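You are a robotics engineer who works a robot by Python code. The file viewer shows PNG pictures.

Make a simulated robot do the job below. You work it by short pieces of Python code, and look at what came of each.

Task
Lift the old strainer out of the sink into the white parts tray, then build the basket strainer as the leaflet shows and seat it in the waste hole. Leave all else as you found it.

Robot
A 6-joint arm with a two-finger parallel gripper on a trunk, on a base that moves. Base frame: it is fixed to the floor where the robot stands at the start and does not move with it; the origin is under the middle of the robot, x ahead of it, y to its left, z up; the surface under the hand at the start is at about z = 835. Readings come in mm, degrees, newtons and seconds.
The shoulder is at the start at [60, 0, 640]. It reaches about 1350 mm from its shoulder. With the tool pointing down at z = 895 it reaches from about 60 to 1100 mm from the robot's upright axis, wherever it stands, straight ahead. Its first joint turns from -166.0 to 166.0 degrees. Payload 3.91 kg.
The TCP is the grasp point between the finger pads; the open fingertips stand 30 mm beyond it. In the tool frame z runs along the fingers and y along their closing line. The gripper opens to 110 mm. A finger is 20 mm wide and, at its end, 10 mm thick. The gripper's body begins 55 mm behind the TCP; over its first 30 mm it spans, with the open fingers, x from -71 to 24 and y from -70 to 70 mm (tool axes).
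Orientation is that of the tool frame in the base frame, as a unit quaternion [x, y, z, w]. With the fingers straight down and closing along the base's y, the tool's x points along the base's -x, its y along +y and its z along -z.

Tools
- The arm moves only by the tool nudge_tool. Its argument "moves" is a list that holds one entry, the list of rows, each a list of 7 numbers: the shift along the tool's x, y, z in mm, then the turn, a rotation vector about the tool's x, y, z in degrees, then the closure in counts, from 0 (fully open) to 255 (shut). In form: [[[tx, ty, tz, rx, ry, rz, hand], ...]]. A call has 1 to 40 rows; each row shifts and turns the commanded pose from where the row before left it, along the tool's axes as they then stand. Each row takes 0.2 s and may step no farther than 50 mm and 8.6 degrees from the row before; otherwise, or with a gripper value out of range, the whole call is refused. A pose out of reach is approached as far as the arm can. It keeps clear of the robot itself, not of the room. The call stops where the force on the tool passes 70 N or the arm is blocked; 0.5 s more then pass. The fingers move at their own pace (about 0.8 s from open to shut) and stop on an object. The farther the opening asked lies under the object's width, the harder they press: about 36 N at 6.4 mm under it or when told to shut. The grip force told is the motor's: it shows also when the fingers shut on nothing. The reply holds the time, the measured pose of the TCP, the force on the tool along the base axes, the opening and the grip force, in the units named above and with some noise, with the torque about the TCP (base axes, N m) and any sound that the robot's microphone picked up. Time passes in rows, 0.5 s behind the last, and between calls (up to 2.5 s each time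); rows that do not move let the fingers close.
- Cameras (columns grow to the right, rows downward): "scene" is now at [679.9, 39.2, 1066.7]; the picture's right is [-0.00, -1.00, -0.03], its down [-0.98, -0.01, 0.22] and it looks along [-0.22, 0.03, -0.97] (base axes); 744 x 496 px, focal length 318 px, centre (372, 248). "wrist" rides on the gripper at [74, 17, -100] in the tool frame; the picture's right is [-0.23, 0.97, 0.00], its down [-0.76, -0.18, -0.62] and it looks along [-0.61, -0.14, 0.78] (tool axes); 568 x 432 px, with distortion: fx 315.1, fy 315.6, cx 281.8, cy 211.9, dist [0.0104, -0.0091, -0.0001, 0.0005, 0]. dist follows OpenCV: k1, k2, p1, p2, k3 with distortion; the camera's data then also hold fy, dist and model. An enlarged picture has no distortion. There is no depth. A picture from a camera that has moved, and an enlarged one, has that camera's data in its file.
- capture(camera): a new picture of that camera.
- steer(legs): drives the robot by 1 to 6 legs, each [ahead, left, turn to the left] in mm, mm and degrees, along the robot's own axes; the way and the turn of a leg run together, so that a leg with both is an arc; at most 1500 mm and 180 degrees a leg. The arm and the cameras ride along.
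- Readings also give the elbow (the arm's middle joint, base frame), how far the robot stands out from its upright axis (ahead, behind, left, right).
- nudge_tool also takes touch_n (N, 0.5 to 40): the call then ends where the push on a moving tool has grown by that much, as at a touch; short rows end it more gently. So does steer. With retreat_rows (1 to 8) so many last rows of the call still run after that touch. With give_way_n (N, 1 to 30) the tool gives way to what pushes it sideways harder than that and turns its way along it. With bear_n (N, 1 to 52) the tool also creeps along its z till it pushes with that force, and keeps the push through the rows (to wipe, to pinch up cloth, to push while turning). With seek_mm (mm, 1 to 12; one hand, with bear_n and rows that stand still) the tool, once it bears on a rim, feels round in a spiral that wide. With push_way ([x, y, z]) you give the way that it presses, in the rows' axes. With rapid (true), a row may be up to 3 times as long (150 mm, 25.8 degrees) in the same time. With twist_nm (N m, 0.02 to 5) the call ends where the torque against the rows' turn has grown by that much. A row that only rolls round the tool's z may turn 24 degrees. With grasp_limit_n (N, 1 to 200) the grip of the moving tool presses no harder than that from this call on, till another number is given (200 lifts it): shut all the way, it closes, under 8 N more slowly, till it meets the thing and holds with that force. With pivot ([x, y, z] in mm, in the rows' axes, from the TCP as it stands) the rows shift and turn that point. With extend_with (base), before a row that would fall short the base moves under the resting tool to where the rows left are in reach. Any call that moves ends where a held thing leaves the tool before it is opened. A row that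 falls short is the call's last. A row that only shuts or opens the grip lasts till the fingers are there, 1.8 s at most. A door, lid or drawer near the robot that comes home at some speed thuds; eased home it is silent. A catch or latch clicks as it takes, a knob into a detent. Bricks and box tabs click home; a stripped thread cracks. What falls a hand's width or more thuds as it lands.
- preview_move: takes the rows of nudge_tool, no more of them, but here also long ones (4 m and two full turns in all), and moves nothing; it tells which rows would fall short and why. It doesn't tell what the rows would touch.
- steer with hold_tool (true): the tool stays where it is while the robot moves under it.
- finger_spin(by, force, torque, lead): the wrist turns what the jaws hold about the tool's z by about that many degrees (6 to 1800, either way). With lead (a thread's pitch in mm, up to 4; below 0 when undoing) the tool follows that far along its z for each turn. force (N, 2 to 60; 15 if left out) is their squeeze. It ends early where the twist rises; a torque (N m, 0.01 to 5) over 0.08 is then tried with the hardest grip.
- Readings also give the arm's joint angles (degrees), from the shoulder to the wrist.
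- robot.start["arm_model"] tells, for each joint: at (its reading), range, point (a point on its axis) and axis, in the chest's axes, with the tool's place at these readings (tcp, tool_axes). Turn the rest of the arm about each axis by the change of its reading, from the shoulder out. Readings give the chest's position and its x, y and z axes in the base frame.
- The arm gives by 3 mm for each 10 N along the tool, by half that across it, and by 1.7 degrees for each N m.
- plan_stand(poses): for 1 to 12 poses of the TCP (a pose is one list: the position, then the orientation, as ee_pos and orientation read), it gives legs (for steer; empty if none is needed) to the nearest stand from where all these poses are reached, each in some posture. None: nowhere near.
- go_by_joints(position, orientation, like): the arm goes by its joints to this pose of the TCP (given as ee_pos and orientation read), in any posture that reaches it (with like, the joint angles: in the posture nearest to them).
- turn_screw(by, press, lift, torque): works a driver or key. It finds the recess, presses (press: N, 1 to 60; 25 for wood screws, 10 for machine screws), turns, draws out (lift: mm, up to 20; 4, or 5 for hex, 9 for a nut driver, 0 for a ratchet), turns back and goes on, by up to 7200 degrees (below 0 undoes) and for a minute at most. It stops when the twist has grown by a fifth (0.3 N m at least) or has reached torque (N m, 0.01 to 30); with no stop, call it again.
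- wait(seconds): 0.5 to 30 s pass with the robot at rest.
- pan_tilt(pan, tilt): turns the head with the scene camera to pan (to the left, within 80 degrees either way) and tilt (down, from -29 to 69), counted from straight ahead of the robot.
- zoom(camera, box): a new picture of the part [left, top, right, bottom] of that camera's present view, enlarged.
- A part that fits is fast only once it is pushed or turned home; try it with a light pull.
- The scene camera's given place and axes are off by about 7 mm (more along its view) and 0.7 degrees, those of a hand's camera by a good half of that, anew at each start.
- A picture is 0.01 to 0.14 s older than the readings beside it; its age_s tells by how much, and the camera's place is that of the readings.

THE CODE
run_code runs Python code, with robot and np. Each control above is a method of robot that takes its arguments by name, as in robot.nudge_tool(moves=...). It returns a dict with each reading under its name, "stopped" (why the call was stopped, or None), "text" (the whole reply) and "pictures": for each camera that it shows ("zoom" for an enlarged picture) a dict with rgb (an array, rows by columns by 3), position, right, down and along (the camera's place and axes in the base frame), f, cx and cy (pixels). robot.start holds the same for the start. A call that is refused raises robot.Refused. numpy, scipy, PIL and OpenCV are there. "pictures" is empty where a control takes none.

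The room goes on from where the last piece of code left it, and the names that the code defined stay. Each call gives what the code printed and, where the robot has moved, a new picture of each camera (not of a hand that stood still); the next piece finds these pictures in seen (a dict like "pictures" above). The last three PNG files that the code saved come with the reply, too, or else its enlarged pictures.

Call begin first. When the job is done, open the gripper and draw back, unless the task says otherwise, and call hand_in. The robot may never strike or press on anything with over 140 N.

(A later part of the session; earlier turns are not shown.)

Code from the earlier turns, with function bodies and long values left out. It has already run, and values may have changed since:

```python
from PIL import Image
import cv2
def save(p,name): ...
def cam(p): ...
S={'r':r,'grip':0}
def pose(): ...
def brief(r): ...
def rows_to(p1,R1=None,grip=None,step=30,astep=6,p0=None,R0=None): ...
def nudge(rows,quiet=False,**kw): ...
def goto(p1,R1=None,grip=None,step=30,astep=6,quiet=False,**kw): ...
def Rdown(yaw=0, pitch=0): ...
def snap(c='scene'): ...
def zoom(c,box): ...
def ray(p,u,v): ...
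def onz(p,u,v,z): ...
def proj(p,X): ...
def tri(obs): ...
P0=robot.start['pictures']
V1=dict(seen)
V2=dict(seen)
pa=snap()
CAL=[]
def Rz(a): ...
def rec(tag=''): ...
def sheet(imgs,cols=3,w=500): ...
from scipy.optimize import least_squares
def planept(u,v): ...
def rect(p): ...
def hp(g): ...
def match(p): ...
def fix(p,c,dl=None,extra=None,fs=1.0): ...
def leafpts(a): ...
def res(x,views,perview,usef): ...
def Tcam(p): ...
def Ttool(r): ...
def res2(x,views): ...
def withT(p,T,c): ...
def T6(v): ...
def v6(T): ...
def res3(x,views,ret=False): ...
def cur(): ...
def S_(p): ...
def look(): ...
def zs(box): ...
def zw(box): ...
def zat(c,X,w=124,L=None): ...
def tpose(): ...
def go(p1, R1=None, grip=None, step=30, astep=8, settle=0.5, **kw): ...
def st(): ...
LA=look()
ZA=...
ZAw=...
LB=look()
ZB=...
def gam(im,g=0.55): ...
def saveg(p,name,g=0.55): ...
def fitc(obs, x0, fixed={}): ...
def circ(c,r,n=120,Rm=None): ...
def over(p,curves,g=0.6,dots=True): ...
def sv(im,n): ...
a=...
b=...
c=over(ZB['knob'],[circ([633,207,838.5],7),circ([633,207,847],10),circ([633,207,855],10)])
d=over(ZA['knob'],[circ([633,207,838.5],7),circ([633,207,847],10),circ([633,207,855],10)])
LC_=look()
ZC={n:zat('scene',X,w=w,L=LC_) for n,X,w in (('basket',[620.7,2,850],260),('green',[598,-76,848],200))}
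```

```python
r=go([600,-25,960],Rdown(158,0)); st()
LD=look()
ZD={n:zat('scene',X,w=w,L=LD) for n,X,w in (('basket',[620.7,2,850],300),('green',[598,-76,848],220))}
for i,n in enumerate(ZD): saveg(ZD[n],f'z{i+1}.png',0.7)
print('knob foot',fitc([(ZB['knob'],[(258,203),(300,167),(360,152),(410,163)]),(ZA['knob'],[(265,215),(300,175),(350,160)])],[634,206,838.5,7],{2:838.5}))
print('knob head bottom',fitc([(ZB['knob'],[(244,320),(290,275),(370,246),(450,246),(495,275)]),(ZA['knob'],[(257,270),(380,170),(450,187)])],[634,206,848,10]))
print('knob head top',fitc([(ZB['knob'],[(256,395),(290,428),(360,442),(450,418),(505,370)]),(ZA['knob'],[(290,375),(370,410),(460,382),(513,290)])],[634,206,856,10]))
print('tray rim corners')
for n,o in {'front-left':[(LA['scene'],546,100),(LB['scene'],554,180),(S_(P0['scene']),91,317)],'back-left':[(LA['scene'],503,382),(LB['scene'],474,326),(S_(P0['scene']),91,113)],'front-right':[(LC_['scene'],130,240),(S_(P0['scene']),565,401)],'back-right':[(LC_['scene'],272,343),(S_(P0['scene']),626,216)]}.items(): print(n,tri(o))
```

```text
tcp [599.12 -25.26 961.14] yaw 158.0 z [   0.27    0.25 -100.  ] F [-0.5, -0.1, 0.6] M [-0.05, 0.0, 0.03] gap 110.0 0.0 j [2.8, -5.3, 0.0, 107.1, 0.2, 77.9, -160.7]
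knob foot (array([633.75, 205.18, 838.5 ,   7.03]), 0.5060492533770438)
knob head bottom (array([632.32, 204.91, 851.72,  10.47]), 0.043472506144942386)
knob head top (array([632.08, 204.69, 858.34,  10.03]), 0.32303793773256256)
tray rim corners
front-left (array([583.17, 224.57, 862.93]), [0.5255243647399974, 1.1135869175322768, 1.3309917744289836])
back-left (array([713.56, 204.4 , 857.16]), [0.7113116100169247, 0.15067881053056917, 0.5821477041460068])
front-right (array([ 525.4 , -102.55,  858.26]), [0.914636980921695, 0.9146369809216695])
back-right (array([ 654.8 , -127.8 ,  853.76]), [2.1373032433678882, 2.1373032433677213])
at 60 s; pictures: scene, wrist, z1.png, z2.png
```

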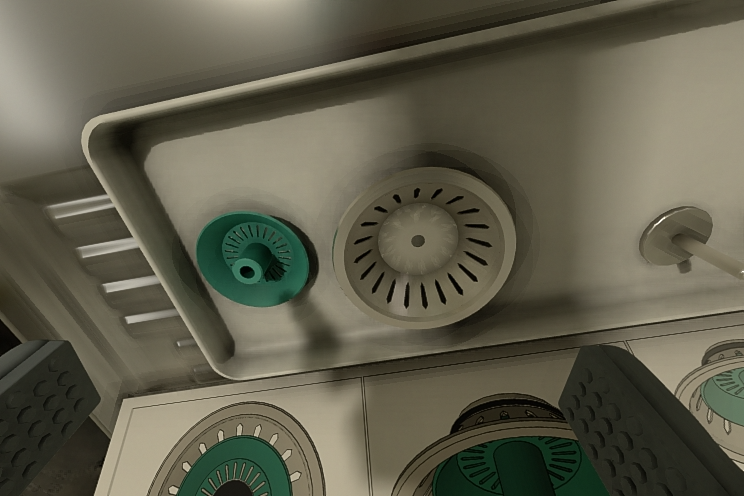

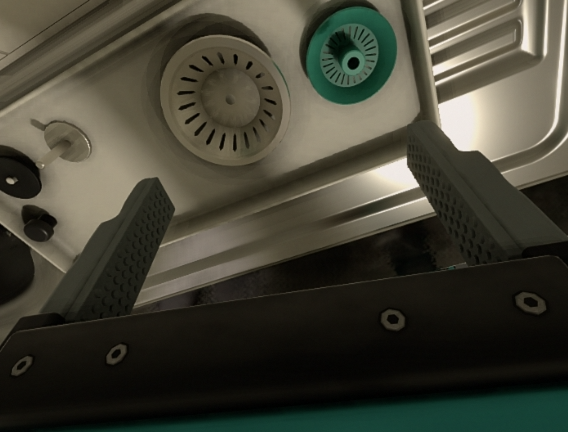

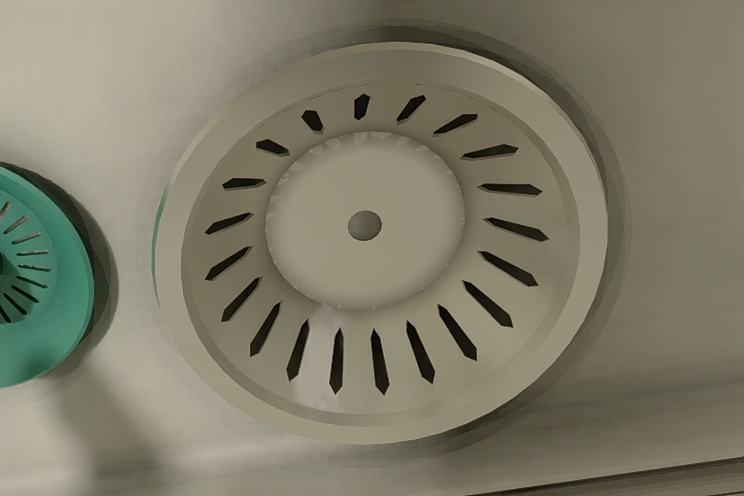

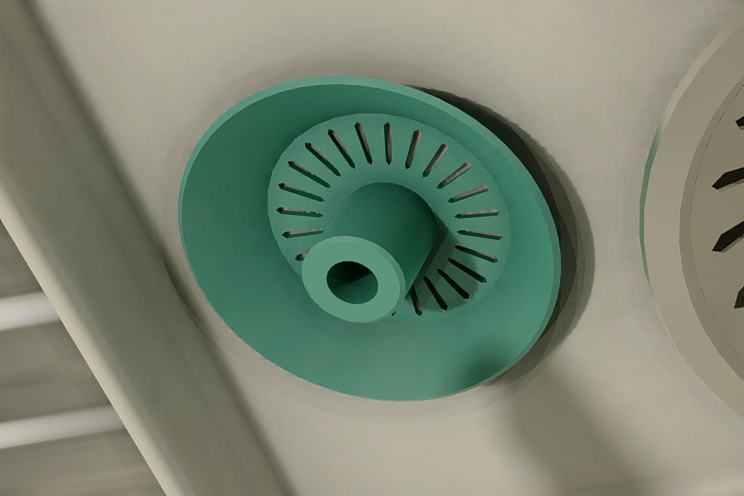

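```python
print('basket rim',fitc([(ZD['basket'],[(156,270),(215,402),(370,444),(530,385),(607,235),(400,50),(230,110)]),(ZC['basket'],[(160,320),(210,362),(320,376),(500,338),(620,245),(400,173),(250,220),(560,172)])],[620,2,856,40]))
print('basket rim inner',fitc([(ZD['basket'],[(181,265),(240,392),(370,426),(510,372),(580,235)]),(ZC['basket'],[(186,312),(320,366),(500,322),(597,235),(400,195)])],[620,2,856,35]))
print('basket floor',fitc([(ZD['basket'],[(265,230),(370,131),(465,215),(360,310)]),(ZC['basket'],[(270,237),(330,252),(420,232),(465,192)])],[620,2,840,18]))
print('basket hole',fitc([(ZD['basket'],[(348,227),(382,224),(365,210),(365,241)]),(ZC['basket'],[(342,209),(360,214),(381,201)])],[620,2,840,3.5]))
print('green rim',fitc([(ZD['green'],[(179,215),(250,350),(410,401),(520,360),(561,260),(330,78)]),(ZC['green'],[(174,250),(250,312),(370,331),(500,306),(565,245),(370,162)])],[598,-76,848,25]))
print('green hub top',fitc([(ZD['green'],[(302,272),(360,322),(404,285),(350,238)]),(ZC['green'],[(321,308),(374,329),(425,305),(372,288)])],[598,-76,857,7]))
print('green hole',fitc([(ZD['green'],[(326,279),(353,304),(378,286),(350,261)]),(ZC['green'],[(347,310),(374,320),(400,309),(373,300)])],[598,-76,857,3.5]))
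print('green floor',fitc([(ZD['green'],[(267,205),(370,113),(510,230),(470,305)]),(ZC['green'],[(247,200),(290,240),(450,243),(501,200)])],[598,-76,840,15]))
r=go([580,100,1050],Rdown(158,0))
r=go([640,400,1050],Rdown(165,0)); st()
LE=look()
```

```text
basket rim (array([621.09,   1.69, 858.6 ,  40.47]), 0.510628304703779)
basket rim inner (array([621.47,   1.39, 858.22,  35.33]), 0.8761310566610276)
basket floor (array([620.53,   2.07, 840.02,  19.92]), 0.2150779959905595)
basket hole (array([620.18,   1.97, 840.76,   3.51]), 0.10807601934573752)
green rim (array([598.19, -76.15, 849.01,  26.54]), 0.4434931072148761)
green hub top (array([597.83, -75.58, 857.38,   6.83]), 0.12245939741777506)
green hole (array([598.07, -75.81, 857.39,   3.45]), 0.0891185188112088)
green floor (array([598.03, -76.36, 839.88,  18.01]), 0.17120157647749784)
tcp [ 640.77  399.39 1047.36] yaw 165.0 z [   0.29   -0.23 -100.  ] F [0.5, 0.2, 0.7] M [0.02, 0.01, 0.02] gap 110.0 0.0 j [-34.6, 10.4, 0.0, 80.2, -0.2, 89.1, -130.3]
at 66 s; pictures: scene, wrist
```

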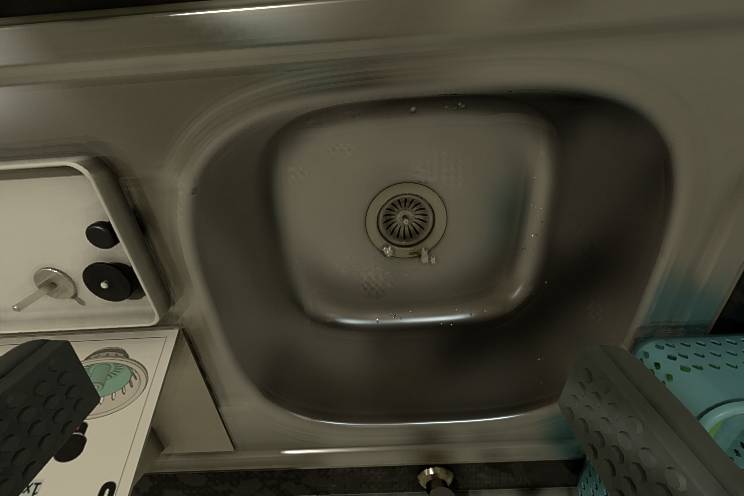

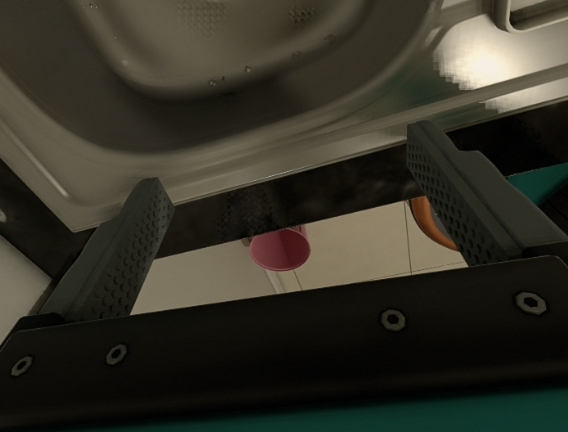

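```python
v2=S_(V2['scene']);c0=S_(CAL[0]['scene']);pa_=S_(pa)
print('spout tip',tri([(v2,93,236),(c0,47,40),(pa_,440,268)]))
print('spout bend',tri([(v2,160,199),(pa_,470,223)]))
print('tap base',tri([(v2,203,286),(c0,194,120),(LE['scene'],435,478)]))
print('pin',tri([(LE['scene'],405,220),(S_(P0['scene']),52,98),(S_(V1['scene']),127,123),(v2,155,457)]))
for uv in [(190,215),(215,140),(330,95),(450,90),(600,92),(660,130),(675,200),(630,350),(560,410),(400,424),(270,405),(220,340)]:
    print(uv,onz(LE['scene'],*uv,835))
ZE=zat('scene',[765,440,650],w=124,L=LE);saveg(ZE,'z1.png',0.7)
```

```text
spout tip (array([ 875.86,  404.84, 1076.02]), [0.9574396826917796, 0.7254489727895814, 1.6753728564796708])
spout bend (array([ 959.06,  354.32, 1090.32]), [0.24070790632931457, 0.2407079063293687])
tap base (array([1033.77,  390.65,  843.53]), [0.755897024115565, 0.8564320712658677, 0.5917267677425506])
pin (array([765.37, 425.37, 651.42]), [3.133005160099769, 1.447720668874403, 4.644617765273929, 7.6310277952974905])
(190, 215) [638.67 262.03 835.  ]
(215, 140) [591.97 307.44 835.  ]
(330, 95) [584.82 394.84 835.  ]
(450, 90) [601.64 472.41 835.  ]
(600, 92) [627.43 568.16 835.  ]
(660, 130) [662.63 610.06 835.  ]
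(675, 200) [719.77 628.85 835.  ]
(630, 350) [875.19 612.47 835.  ]
(560, 410) [951.56 546.72 835.  ]
(400, 424) [931.73 368.28 835.  ]
(270, 405) [864.02 235.46 835.  ]
(220, 340) [763.28 225.33 835.  ]
at 66 s; pictures: z1.png
```

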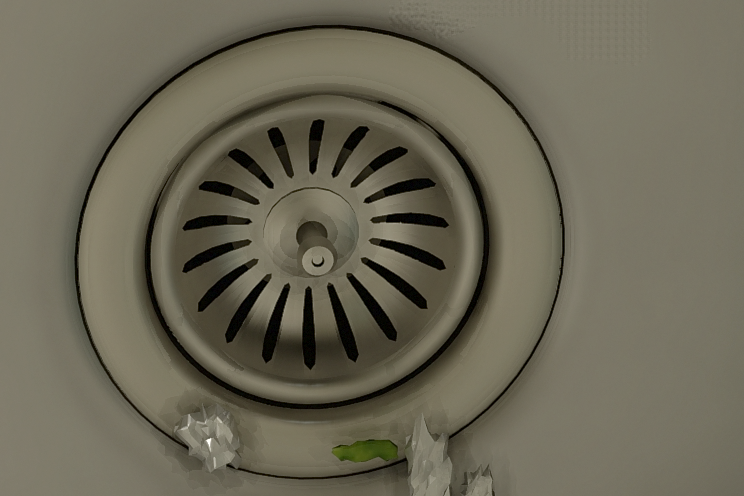

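```python
def g_(gap): return int(round(255*(1-gap/110)))
r=go([690,410,1000],Rdown(90,0),grip=g_(40)); st()
r=go([740,400,850],Rdown(90,0),step=20); st(); print(S['r']['elbow'])
LF=look()
ZF=zat('scene',[765,430,655],w=200,L=LF);saveg(ZF,'z1.png',0.7)
ZFw=zat('wrist',[765,430,655],w=130,L=LF);saveg(ZFw,'z2.png',0.7)
```

```text
tcp [ 689.95  410.16 1002.2 ] yaw 90.2 z [  -0.06   -0.41 -100.  ] F [-0.4, 0.6, 0.1] M [-0.02, 0.02, 0.02] gap 40.0 0.0 j [-33.2, 15.0, 0.0, 78.8, -0.2, 86.1, -57.0]
tcp [740.87 399.59 849.24] yaw 89.7 z [  -0.27    0.33 -100.  ] F [0.0, 0.2, 0.1] M [0.01, 0.04, 0.02] gap 40.0 0.0 j [-30.4, 20.3, 0.0, 87.3, 0.2, 72.1, -59.4]
[275.9, 124.3, 1179.7]
at 72 s; pictures: scene, wrist, z1.png, z2.png
```

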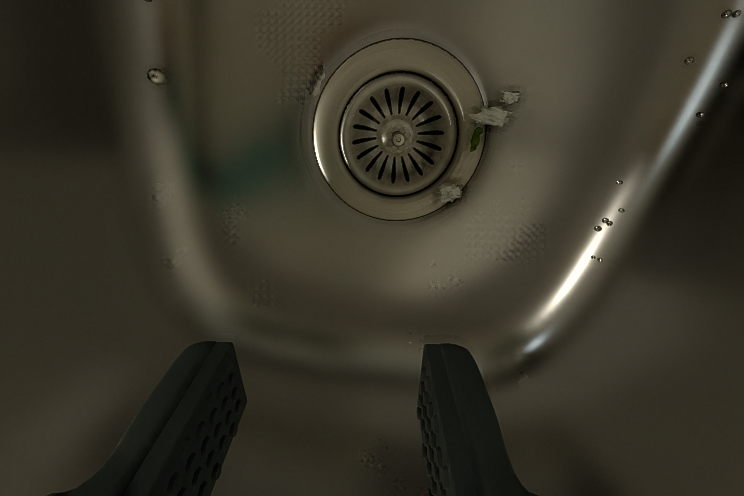

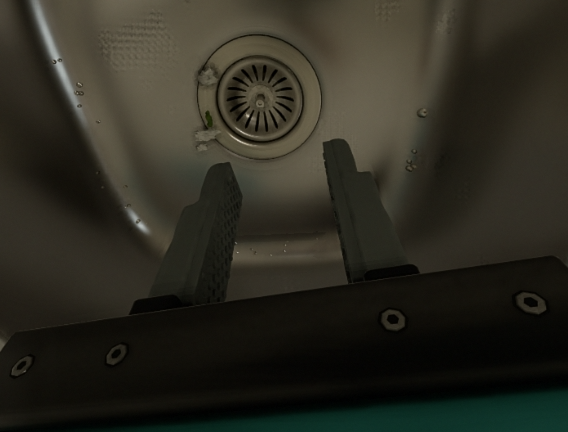

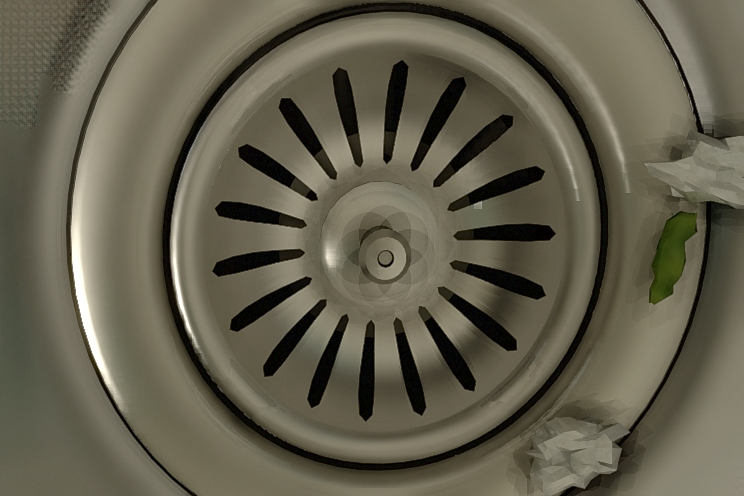

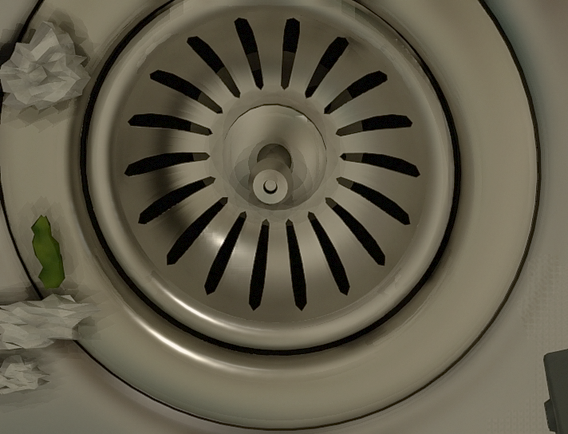

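```python
PIN,e=tri([(ZF,386,258),(ZFw,270,186),(ZE,318,261)]);print('pin top',PIN,e)
print('pin top circle',fitc([(ZF,[(365,258),(407,258),(386,280)]),(ZFw,[(253,187),(287,187),(270,204)])],[*PIN,4]))
print('flange',fitc([(ZF,[(68,245),(120,440),(706,250),(660,395),(120,50)]),(ZFw,[(540,160),(290,429),(450,375),(150,395),(490,5)]),(ZE,[(76,265),(564,240),(330,26),(310,478)])],[765,428,640,57]))
print('strainer rim',fitc([(ZF,[(171,240),(600,240),(385,13),(385,464)]),(ZFw,[(87,155),(453,165),(270,347)]),(ZE,[(151,255),(483,250),(310,404)])],[765,428,640,40]))
print('centre disc',fitc([(ZF,[(321,245),(441,240),(382,182),(382,302)]),(ZFw,[(224,152),(327,155),(275,104)]),(ZE,[(263,235),(358,235),(312,187)])],[765,428,625,12]))
r=go([PIN[0],PIN[1],PIN[2]+65],Rdown(90,0),step=20); st(); print(S['r']['elbow'])
LG=look()
ZG=zat('scene',PIN+[0,0,-12],w=200,L=LG);saveg(ZG,'z1.png',0.7)
ZGw=zat('wrist',PIN+[0,0,-12],w=130,L=LG);saveg(ZGw,'z2.png',0.7)
```

```text
pin top [768.25 426.73 641.74] [0.05100063836438904, 0.09458149992736813, 0.0664424897874915]
pin top circle (array([768.19, 426.72, 642.16,   3.82]), 0.0866569638501059)
flange (array([767.3 , 426.05, 647.36,  58.27]), 0.6699835329626502)
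strainer rim (array([768.26, 426.55, 638.33,  40.39]), 0.16270071936855598)
centre disc (array([768.31, 426.85, 622.31,  11.84]), 0.30316048206525154)
tcp [768.12 426.93 707.76] yaw 90.2 z [   0.4     0.14 -100.  ] F [0.5, -0.1, 0.3] M [0.0, -0.01, 0.01] gap 40.0 0.1 j [-31.1, 28.1, 0.0, 90.8, -0.1, 60.6, -59.0]
[333.6, 163.7, 1141.5]
at 75 s; pictures: scene, wrist, z1.png, z2.png
```

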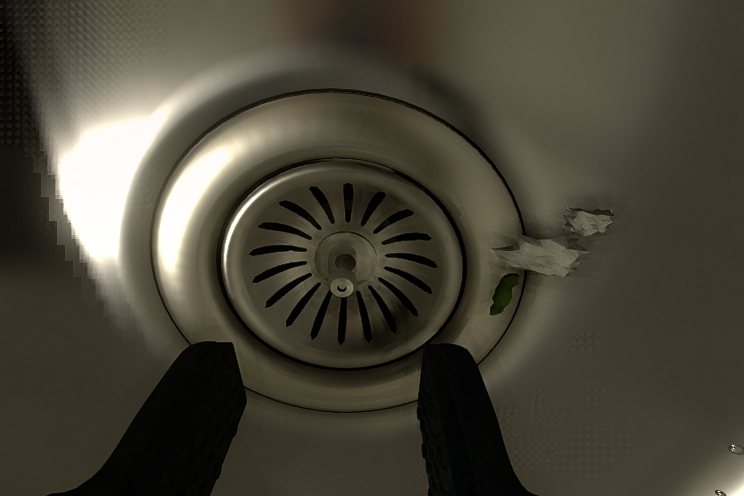

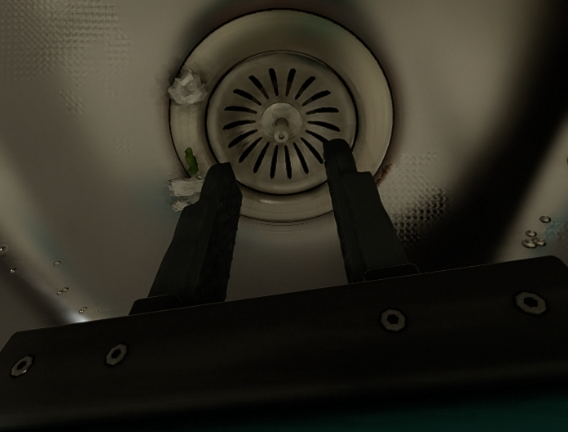

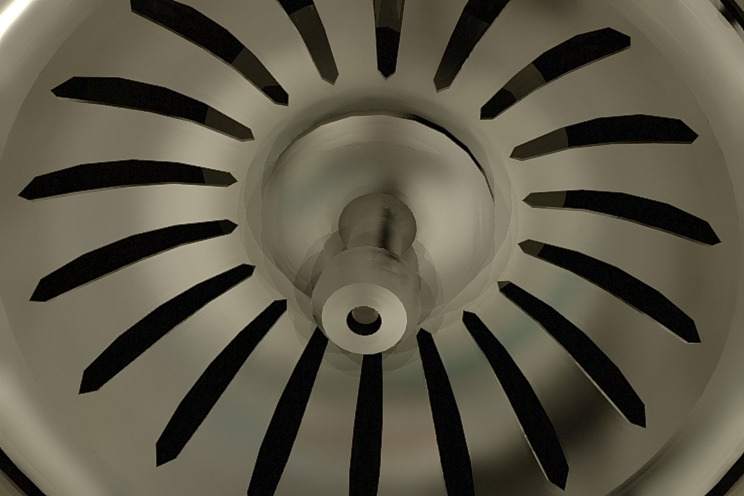

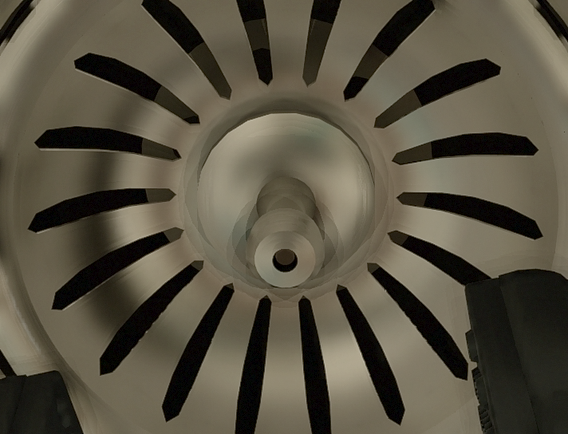

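```python
print('pin top',tri([(ZG,364,321),(ZGw,285,260)]))
for a,b in [((237,179),(396,199)),((19,196),(541,238)),((524,200),(175,195)),((720,241),(29,232))]:
    X,e=tri([(ZG,*a),(ZGw,*b)]);print(X,np.round(e,2),'r',np.linalg.norm(X[:2]-PIN[:2]))
def fingers(T,gap,ztip=30):
    out=[]
    for s in(1,-1):
        c=np.array([[-10,s*gap/2,ztip],[10,s*gap/2,ztip],[10,s*(gap/2+10),ztip],[-10,s*(gap/2+10),ztip],[-10,s*gap/2,ztip]])
        P=np.concatenate([np.linspace(c[i],c[i+1],12) for i in range(4)]+[np.linspace(c[i],c[i]-[0,0,12],8) for i in range(2)])
        out.append(P@T[:3,:3].T+T[:3,3])
    return out
tip=LG['T'][:3,3]+30*LG['T'][:3,2]
a=zat('scene',tip,w=360,L=LG);b=zat('wrist',tip,w=200,L=LG)
sv(over(a,fingers(LG['T'],40),0.4),'z1.png');sv(over(b,fingers(LG['T'],40),0.4),'z2.png')
sv(over(ZG,[circ([*PIN[:2],642],3.8,40),circ([*PIN[:2],636],5.2,40),circ([*PIN[:2],624],4.2,40)]),'z3.png')
```

```text
pin top (array([768.09, 426.69, 642.08]), [0.05884348313705015, 0.058843483137128394])
[753.67 430.44 622.22] [0.02 0.02] r 15.041206819095496
[736.2  434.6  634.17] [0.03 0.03] r 33.00022900995134
[783.53 425.42 616.73] [0.14 0.14] r 15.343306334802477
[803.74 423.89 622.39] [0.05 0.05] r 35.6069085227112
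at 75 s; pictures: z1.png, z2.png, z3.png
```

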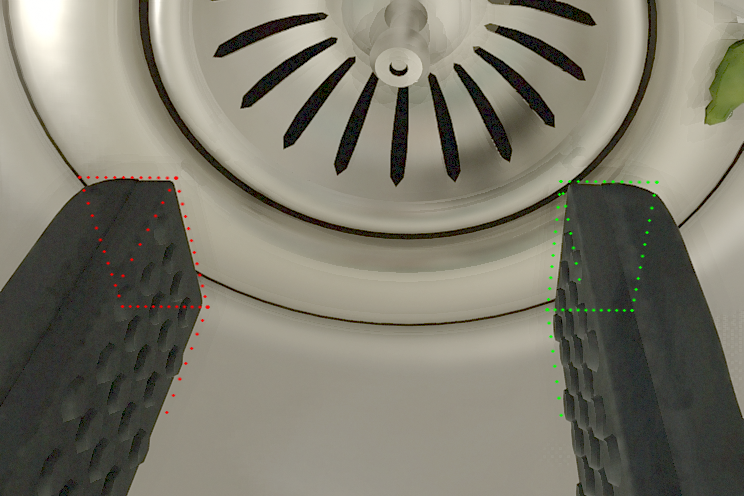

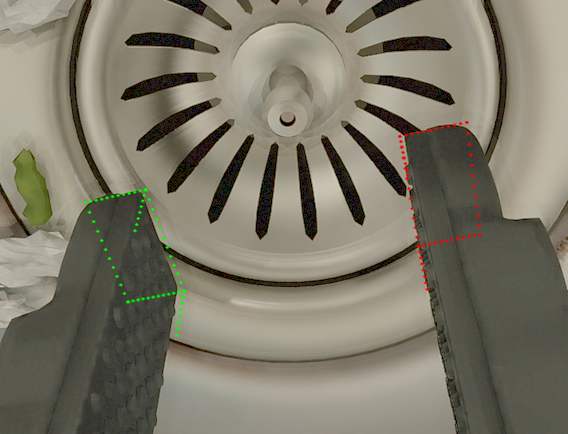

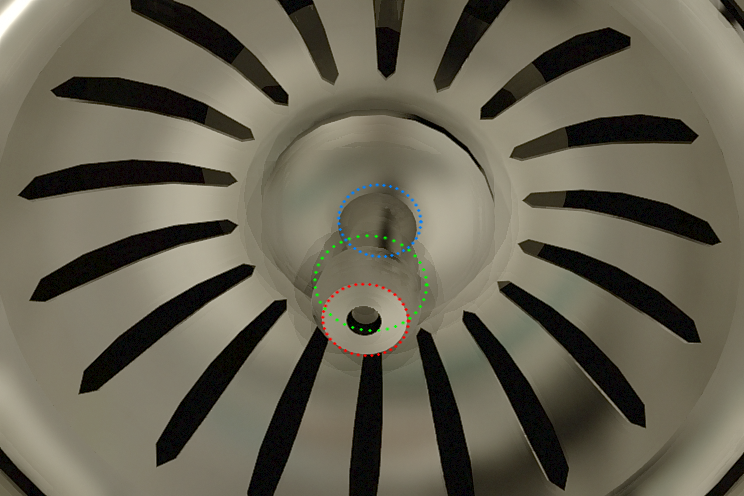

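```python
r=go([768.15,426.7,685],Rdown(90,0),grip=g_(20),step=8); st()
r=go([768.15,426.7,661],Rdown(90,0),step=4,touch_n=5); st()
if not r['stopped']:
    r=nudge([[0,0,0,0,0,0,255]]+[[0,0,0,0,0,0,255]]*3,grasp_limit_n=25); st()
```

```text
tcp [768.19 426.85 684.71] yaw 89.8 z [   0.12   -0.11 -100.  ] F [-0.1, 0.3, -0.1] M [0.01, -0.03, 0.03] gap 20.0 0.1 j [-31.1, 29.1, 0.0, 91.8, -0.2, 58.8, -58.5]
tcp [767.9  426.72 660.68] yaw 90.2 z [   0.01   -0.21 -100.  ] F [-0.7, 0.0, 0.5] M [-0.02, 0.0, 0.0] gap 20.0 0.0 j [-31.1, 30.2, 0.0, 92.8, -0.2, 56.8, -58.9]
{'clock': 80.0, 'ee_pos': [768.4, 426.5, 660.6], 'orientation': [0.708, -0.706, 0.0, 0.002], 'ft_force': [0.5, 1.7, 1.6], 'torque': [0.04, -0.03, 0.01], 'finger_gap': 8.4, 'gripper_force': 25.0, 'stopped': None}
['mean force: [-0.15, 0.27, 0.97]', "joints allow a turn about the tool's z of: [230.0, -110.0]"]
tcp [768.06 427.07 660.78] yaw 90.3 z [  -0.16   -0.38 -100.  ] F [0.5, 1.7, 1.6] M [0.04, -0.03, 0.01] gap 8.4 25.0 j [-31.2, 30.3, 0.0, 92.6, -0.2, 57.0, -58.9]
at 80 s; pictures: scene, wrist
```

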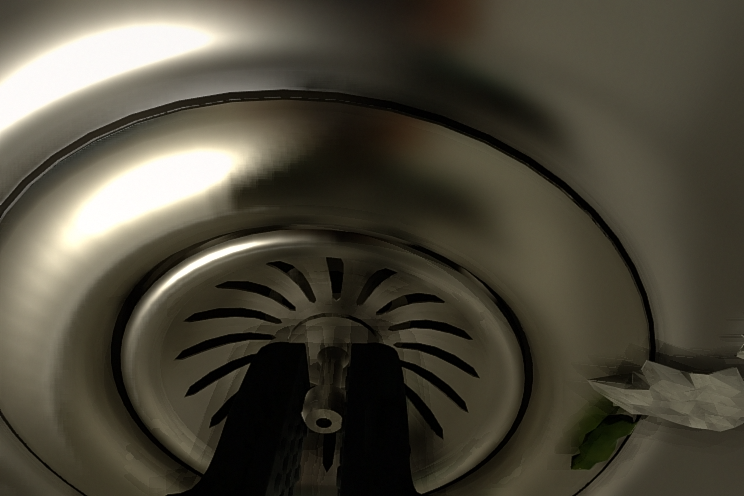

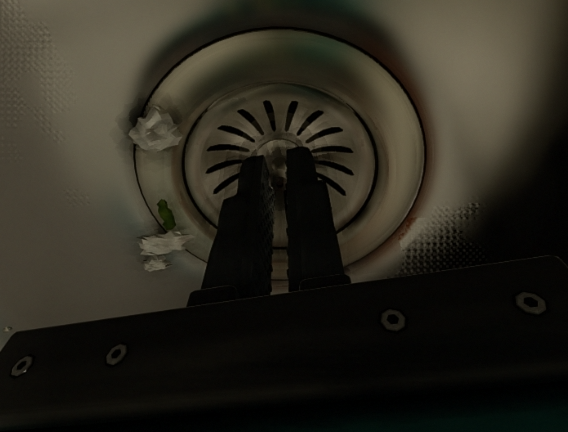

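```python
r=go([768.1,426.7,670],Rdown(90,0),step=2,touch_n=15); st()
if not r['stopped']:
    r=go([768.1,426.7,730],Rdown(90,0),step=5,touch_n=15); st()
```

```text
tcp [767.95 426.48 669.15] yaw 89.8 z [  -0.34    0.32 -100.  ] F [0.5, -0.8, -0.6] M [0.01, -0.02, 0.05] gap 8.4 25.0 j [-31.0, 29.8, 0.0, 92.4, 0.2, 57.5, -58.8]
tcp [768.44 426.45 730.12] yaw 90.1 z [   0.24    0.21 -100.  ] F [0.7, 0.0, -0.8] M [0.0, 0.01, 0.02] gap 8.4 25.2 j [-31.1, 27.2, 0.0, 89.6, 0.0, 62.6, -59.0]
at 86 s; pictures: scene, wrist
```

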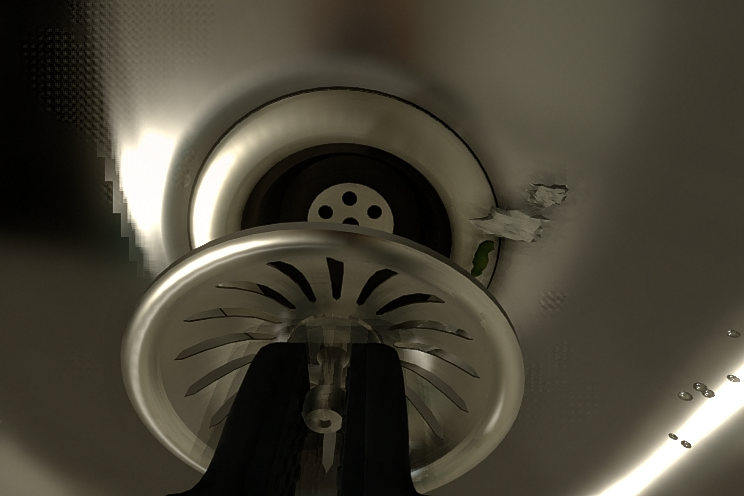

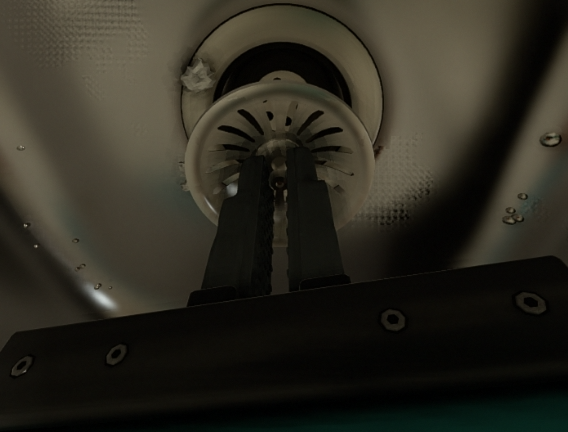

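```python
r=go([745,415,860],Rdown(90,0),step=15)
r=go([700,400,965],Rdown(90,0),step=15); st()
th=np.radians(-10.2); EV=np.array([np.cos(th),np.sin(th),0]); EU=np.array([-np.sin(th),np.cos(th),0])
def uv2(u,v,z=0): return u*EU+v*EV+np.array([0,0,z])
def touv(X): return np.array([np.dot(np.r_[X[:2],0],EU),np.dot(np.r_[X[:2],0],EV)])
def ortho(p,z,u0=-110,u1=350,v0=440,v1=700,s=3):
    uu,vv=np.meshgrid(u1-np.arange((u1-u0)*s)/s,v1-np.arange((v1-v0)*s)/s)
    X=uu[...,None]*EU+vv[...,None]*EV+[0,0,z]
    m=proj(p,X.reshape(-1,3)).astype(np.float32).reshape(*uu.shape,2)
    im=cv2.remap(gam(p['rgb'],0.75),m[...,0],m[...,1],cv2.INTER_CUBIC)
    for u in range(-100,351,50):
        cv2.putText(im,str(u),(int((u1-u)*s)+2,14),0,0.45,(255,0,0))
        for v in range(450,701,50): cv2.drawMarker(im,(int((u1-u)*s),int((v1-v)*s)),(255,0,0),cv2.MARKER_CROSS,10)
    for v in range(450,701,50): cv2.putText(im,str(v),(8,int((v1-v)*s)-2),0,0.45,(255,0,0))
    return im
print('rim edge pts')
sv(ortho(S_(V1['scene']),857.5),'z1.png');sv(ortho(S_(P0['scene']),857.5),'z2.png');sv(ortho(LA['scene'],857.5),'z3.png')
for n,X in dict(stem=[666.3,121.1],seal=[672.1,176],knob=[632.3,204.9],basket=[620.4,2],green=[598,-75.8]).items(): print(n,touv(X))
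```

```text
tcp [699.73 400.34 965.75] yaw 89.7 z [  -0.32   -0.48 -100.  ] F [-0.3, -0.4, -0.5] M [-0.03, -0.04, 0.01] gap 8.4 25.3 j [-32.1, 15.4, 0.0, 82.0, -0.2, 82.6, -57.5]
rim edge pts
stem [237.18 634.32]
seal [292.24 630.31]
knob [313.63 586.02]
basket [111.83 610.24]
green [ 31.29 601.97]
at 91 s; pictures: scene, wrist, z1.png, z2.png, z3.png
```

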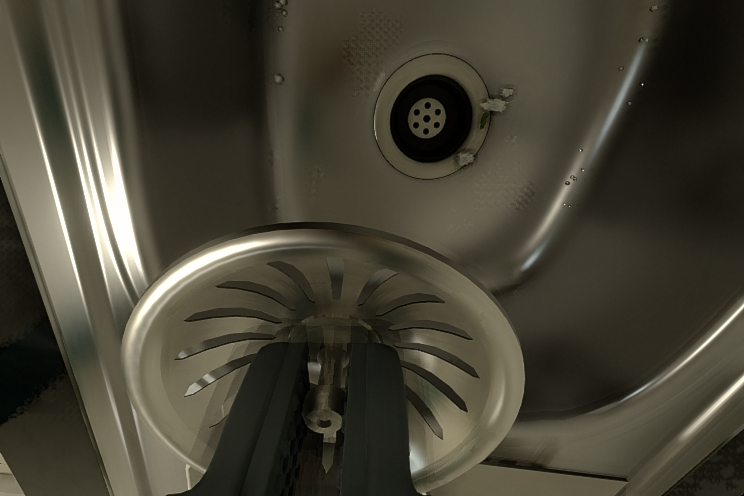

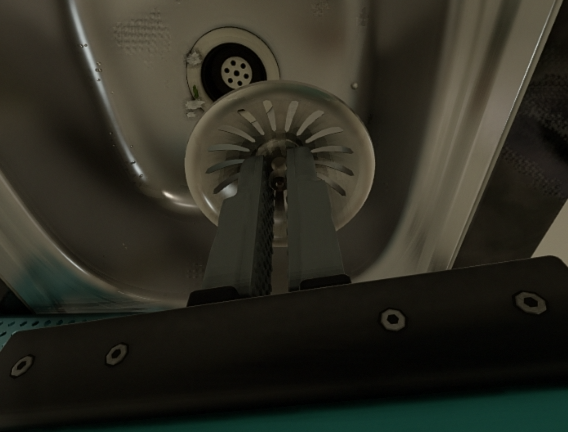

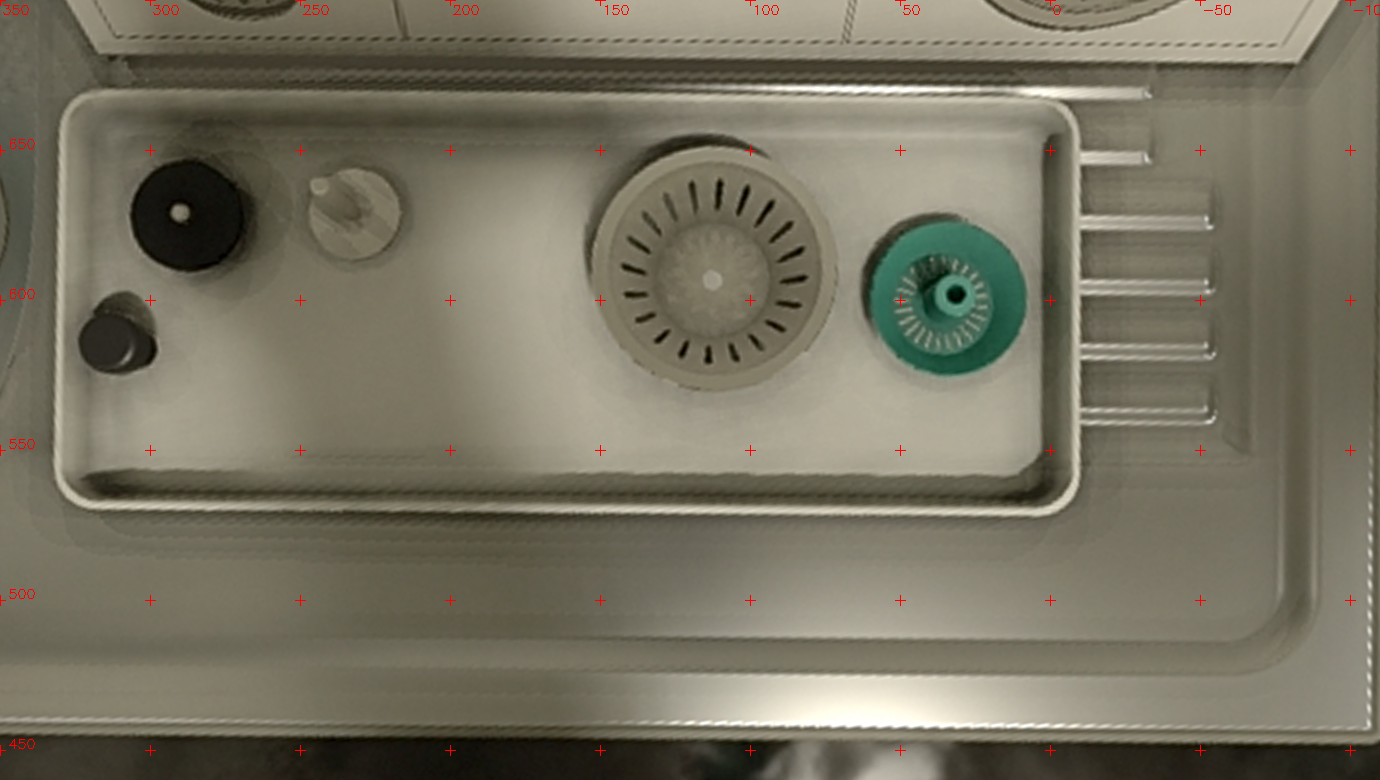

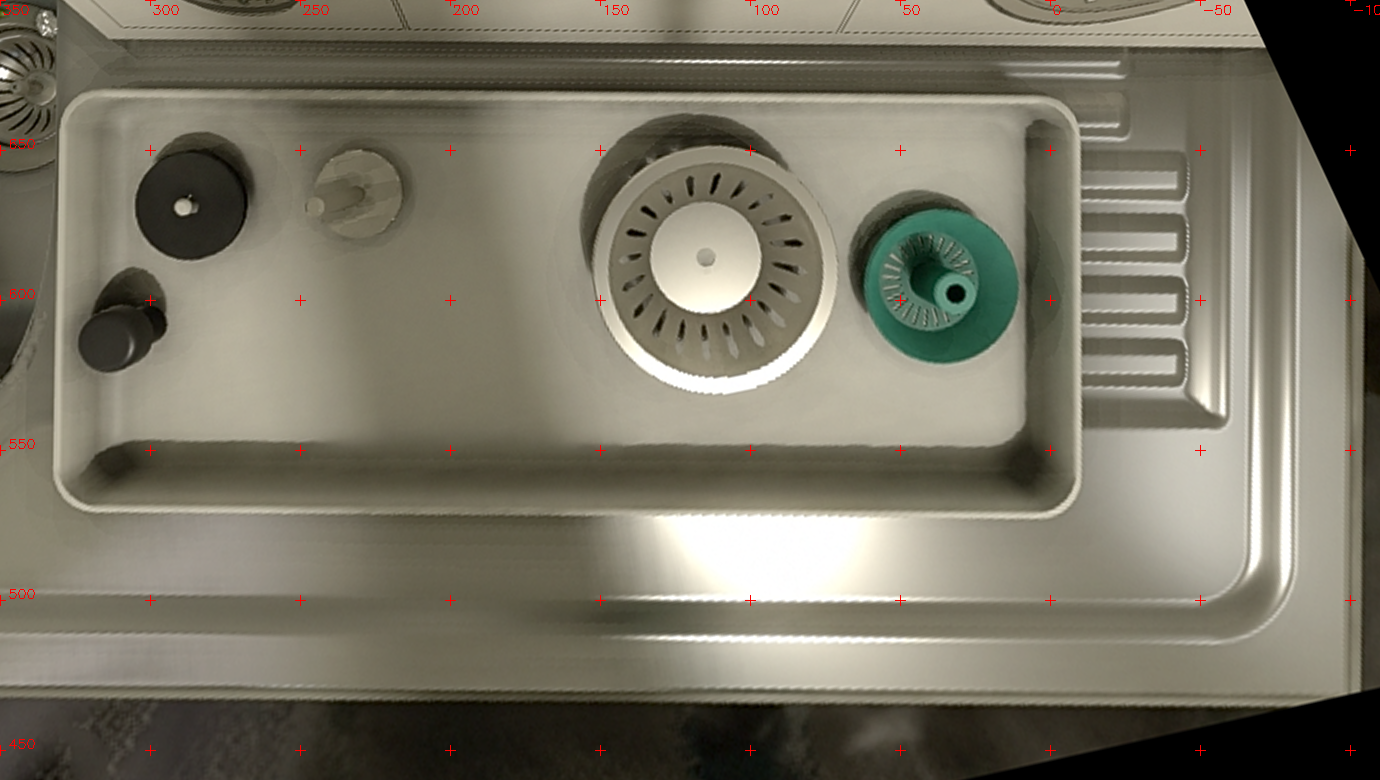

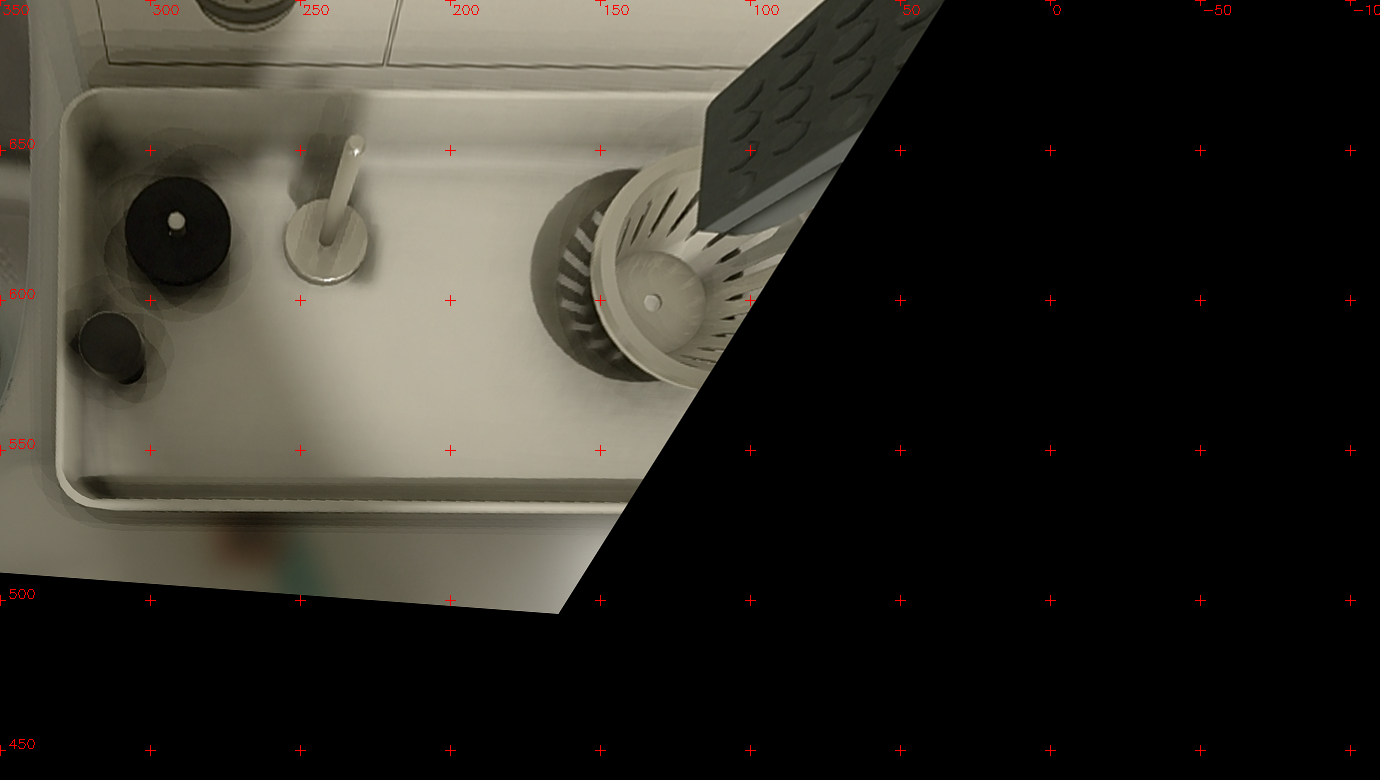

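```python
ZH=zat('scene',[768,427,625],w=130);saveg(ZH,'z1.png',0.5)
OLD=uv2(250,576)
r=go([620,330,965],Rdown(85,0),step=20)
r=go([OLD[0],OLD[1],965],Rdown(80,0),step=20)
r=go([OLD[0],OLD[1],935],Rdown(80,0),step=10); st()
```

```text
tcp [610.39 143.49 934.01] yaw 80.1 z [  -0.08   -0.08 -100.  ] F [0.0, 0.7, -0.2] M [-0.01, 0.02, -0.02] gap 8.4 25.4 j [-14.7, -2.1, 0.0, 106.7, -0.1, 75.3, -65.3]
at 98 s; pictures: scene, wrist, z1.png
```

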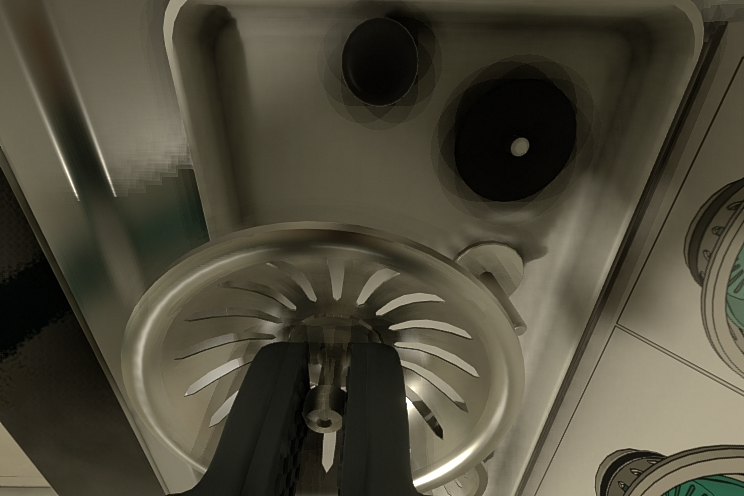

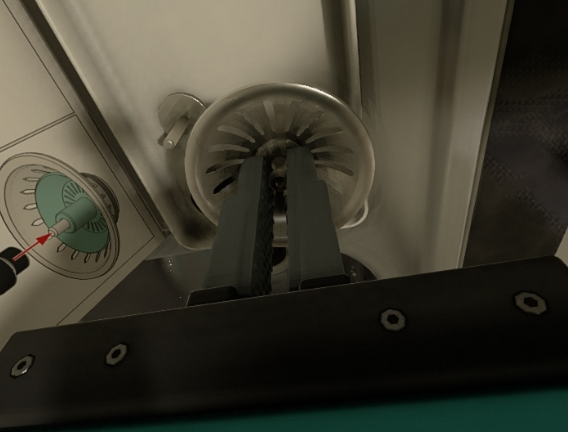

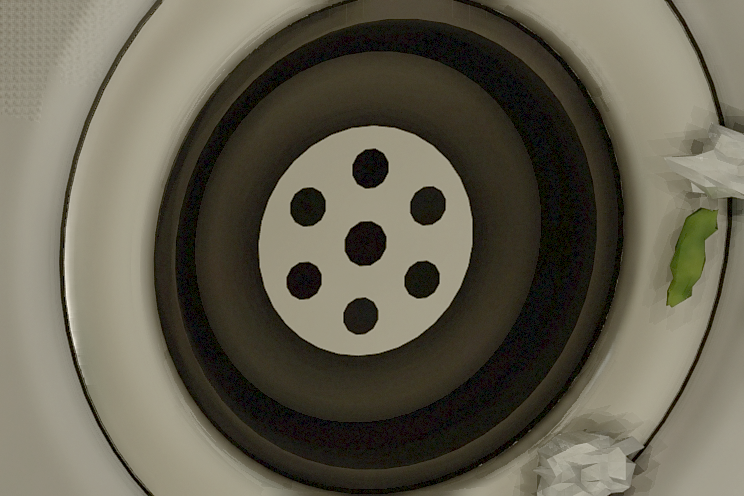

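```python
print('grid centre on axis:',[ (z,onz(ZH,365,243,z)[:2]) for z in (600,605,610,615)])
r=go([OLD[0],OLD[1],915],Rdown(80,0),step=4,touch_n=3); st()
if not r['stopped']:
    r=go([OLD[0],OLD[1],875],Rdown(80,0),step=1.2,touch_n=3); st()
r=robot.wait(seconds=1);S['r']=r;st()
```

```text
grid centre on axis: [(600, array([770.  , 425.78])), (605, array([769.22, 426.21])), (610, array([768.43, 426.65])), (615, array([767.65, 427.08]))]
tcp [610.62 144.58 915.13] yaw 79.7 z [   0.39    0.29 -100.  ] F [0.2, 0.1, -0.5] M [0.03, 0.03, 0.02] gap 8.4 24.7 j [-14.7, -1.8, 0.0, 108.4, 0.1, 73.0, -64.9]
STOPPED stopped in row 30: the force on the tool changed by as much as was asked; the commanded pose now lies on the row's line, as far along as the tool got
{'clock': 106.7, 'ee_pos': [611.0, 145.4, 880.6], 'orientation': [-0.643, 0.766, 0.0, 0.003], 'ft_force': [0.2, 1.1, 1.1], 'torque': [-0.01, 0.01, -0.01], 'finger_gap': 8.4, 'gripper_force': 24.6, 'stopped': "stopped in row 30: the force on the tool changed by as much as was asked; the commanded pose now lies on the row's line, as far along as the tool got"}
["joints allow a turn about the tool's z of: [230.0, -100.0]", "stopped in row 30: the force on the tool changed by as much as was asked; the commanded pose now lies on the row's line, as far along as the tool got"]
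tcp [610.53 144.49 881.52] yaw 80.2 z [   0.3     0.31 -100.  ] F [0.2, 1.1, 1.1] M [-0.01, 0.01, -0.01] gap 8.4 24.6 j [-14.7, -1.0, 0.0, 111.2, 0.1, 69.4, -65.5]
tcp [610.51 144.38 881.55] yaw 80.2 z [   0.27    0.28 -100.  ] F [0.0, 0.6, 0.9] M [0.03, 0.02, -0.01] gap 8.4 24.6 j [-14.7, -1.0, 0.0, 111.2, 0.1, 69.5, -65.5]
at 108 s; pictures: scene, wrist
```

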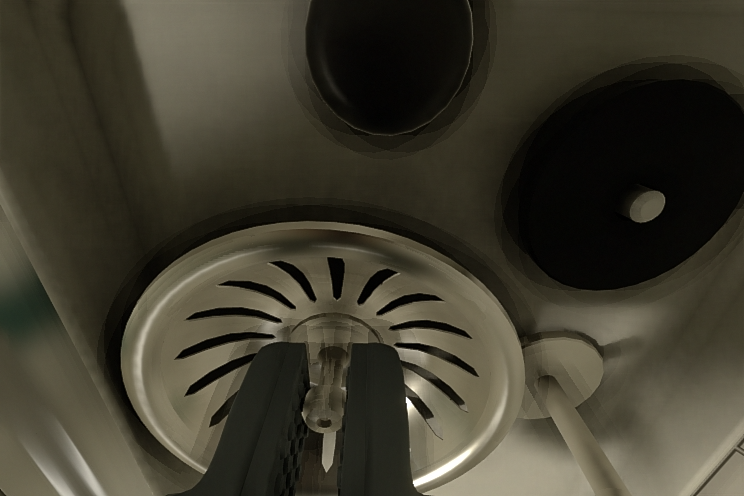

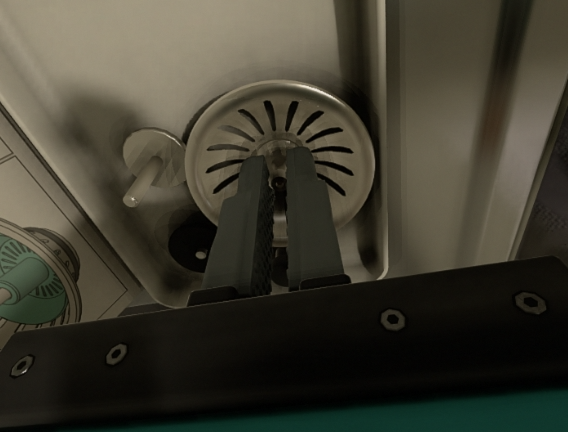

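```python
r=nudge([[0,0,0,0,0,0,g_(20)]]*4,quiet=True); st()
p,_=tpose()
r=go([p[0],p[1],945],Rdown(80,0),step=8); st()
LI=look()
```

```text
tcp [610.59 145.06 881.29] yaw 80.2 z [   0.18    0.22 -100.  ] F [-0.2, -0.1, 0.3] M [0.02, -0.01, -0.04] gap 19.7 0.1 j [-14.8, -1.0, 0.0, 111.1, 0.1, 69.5, -65.4]
tcp [611.07 145.58 944.78] yaw 79.7 z [  -0.11   -0.68 -100.  ] F [-0.3, -0.7, 0.6] M [0.01, 0.02, 0.0] gap 19.7 0.1 j [-15.0, -2.1, 0.0, 105.6, -0.4, 76.5, -64.6]
at 112 s; pictures: scene, wrist
```

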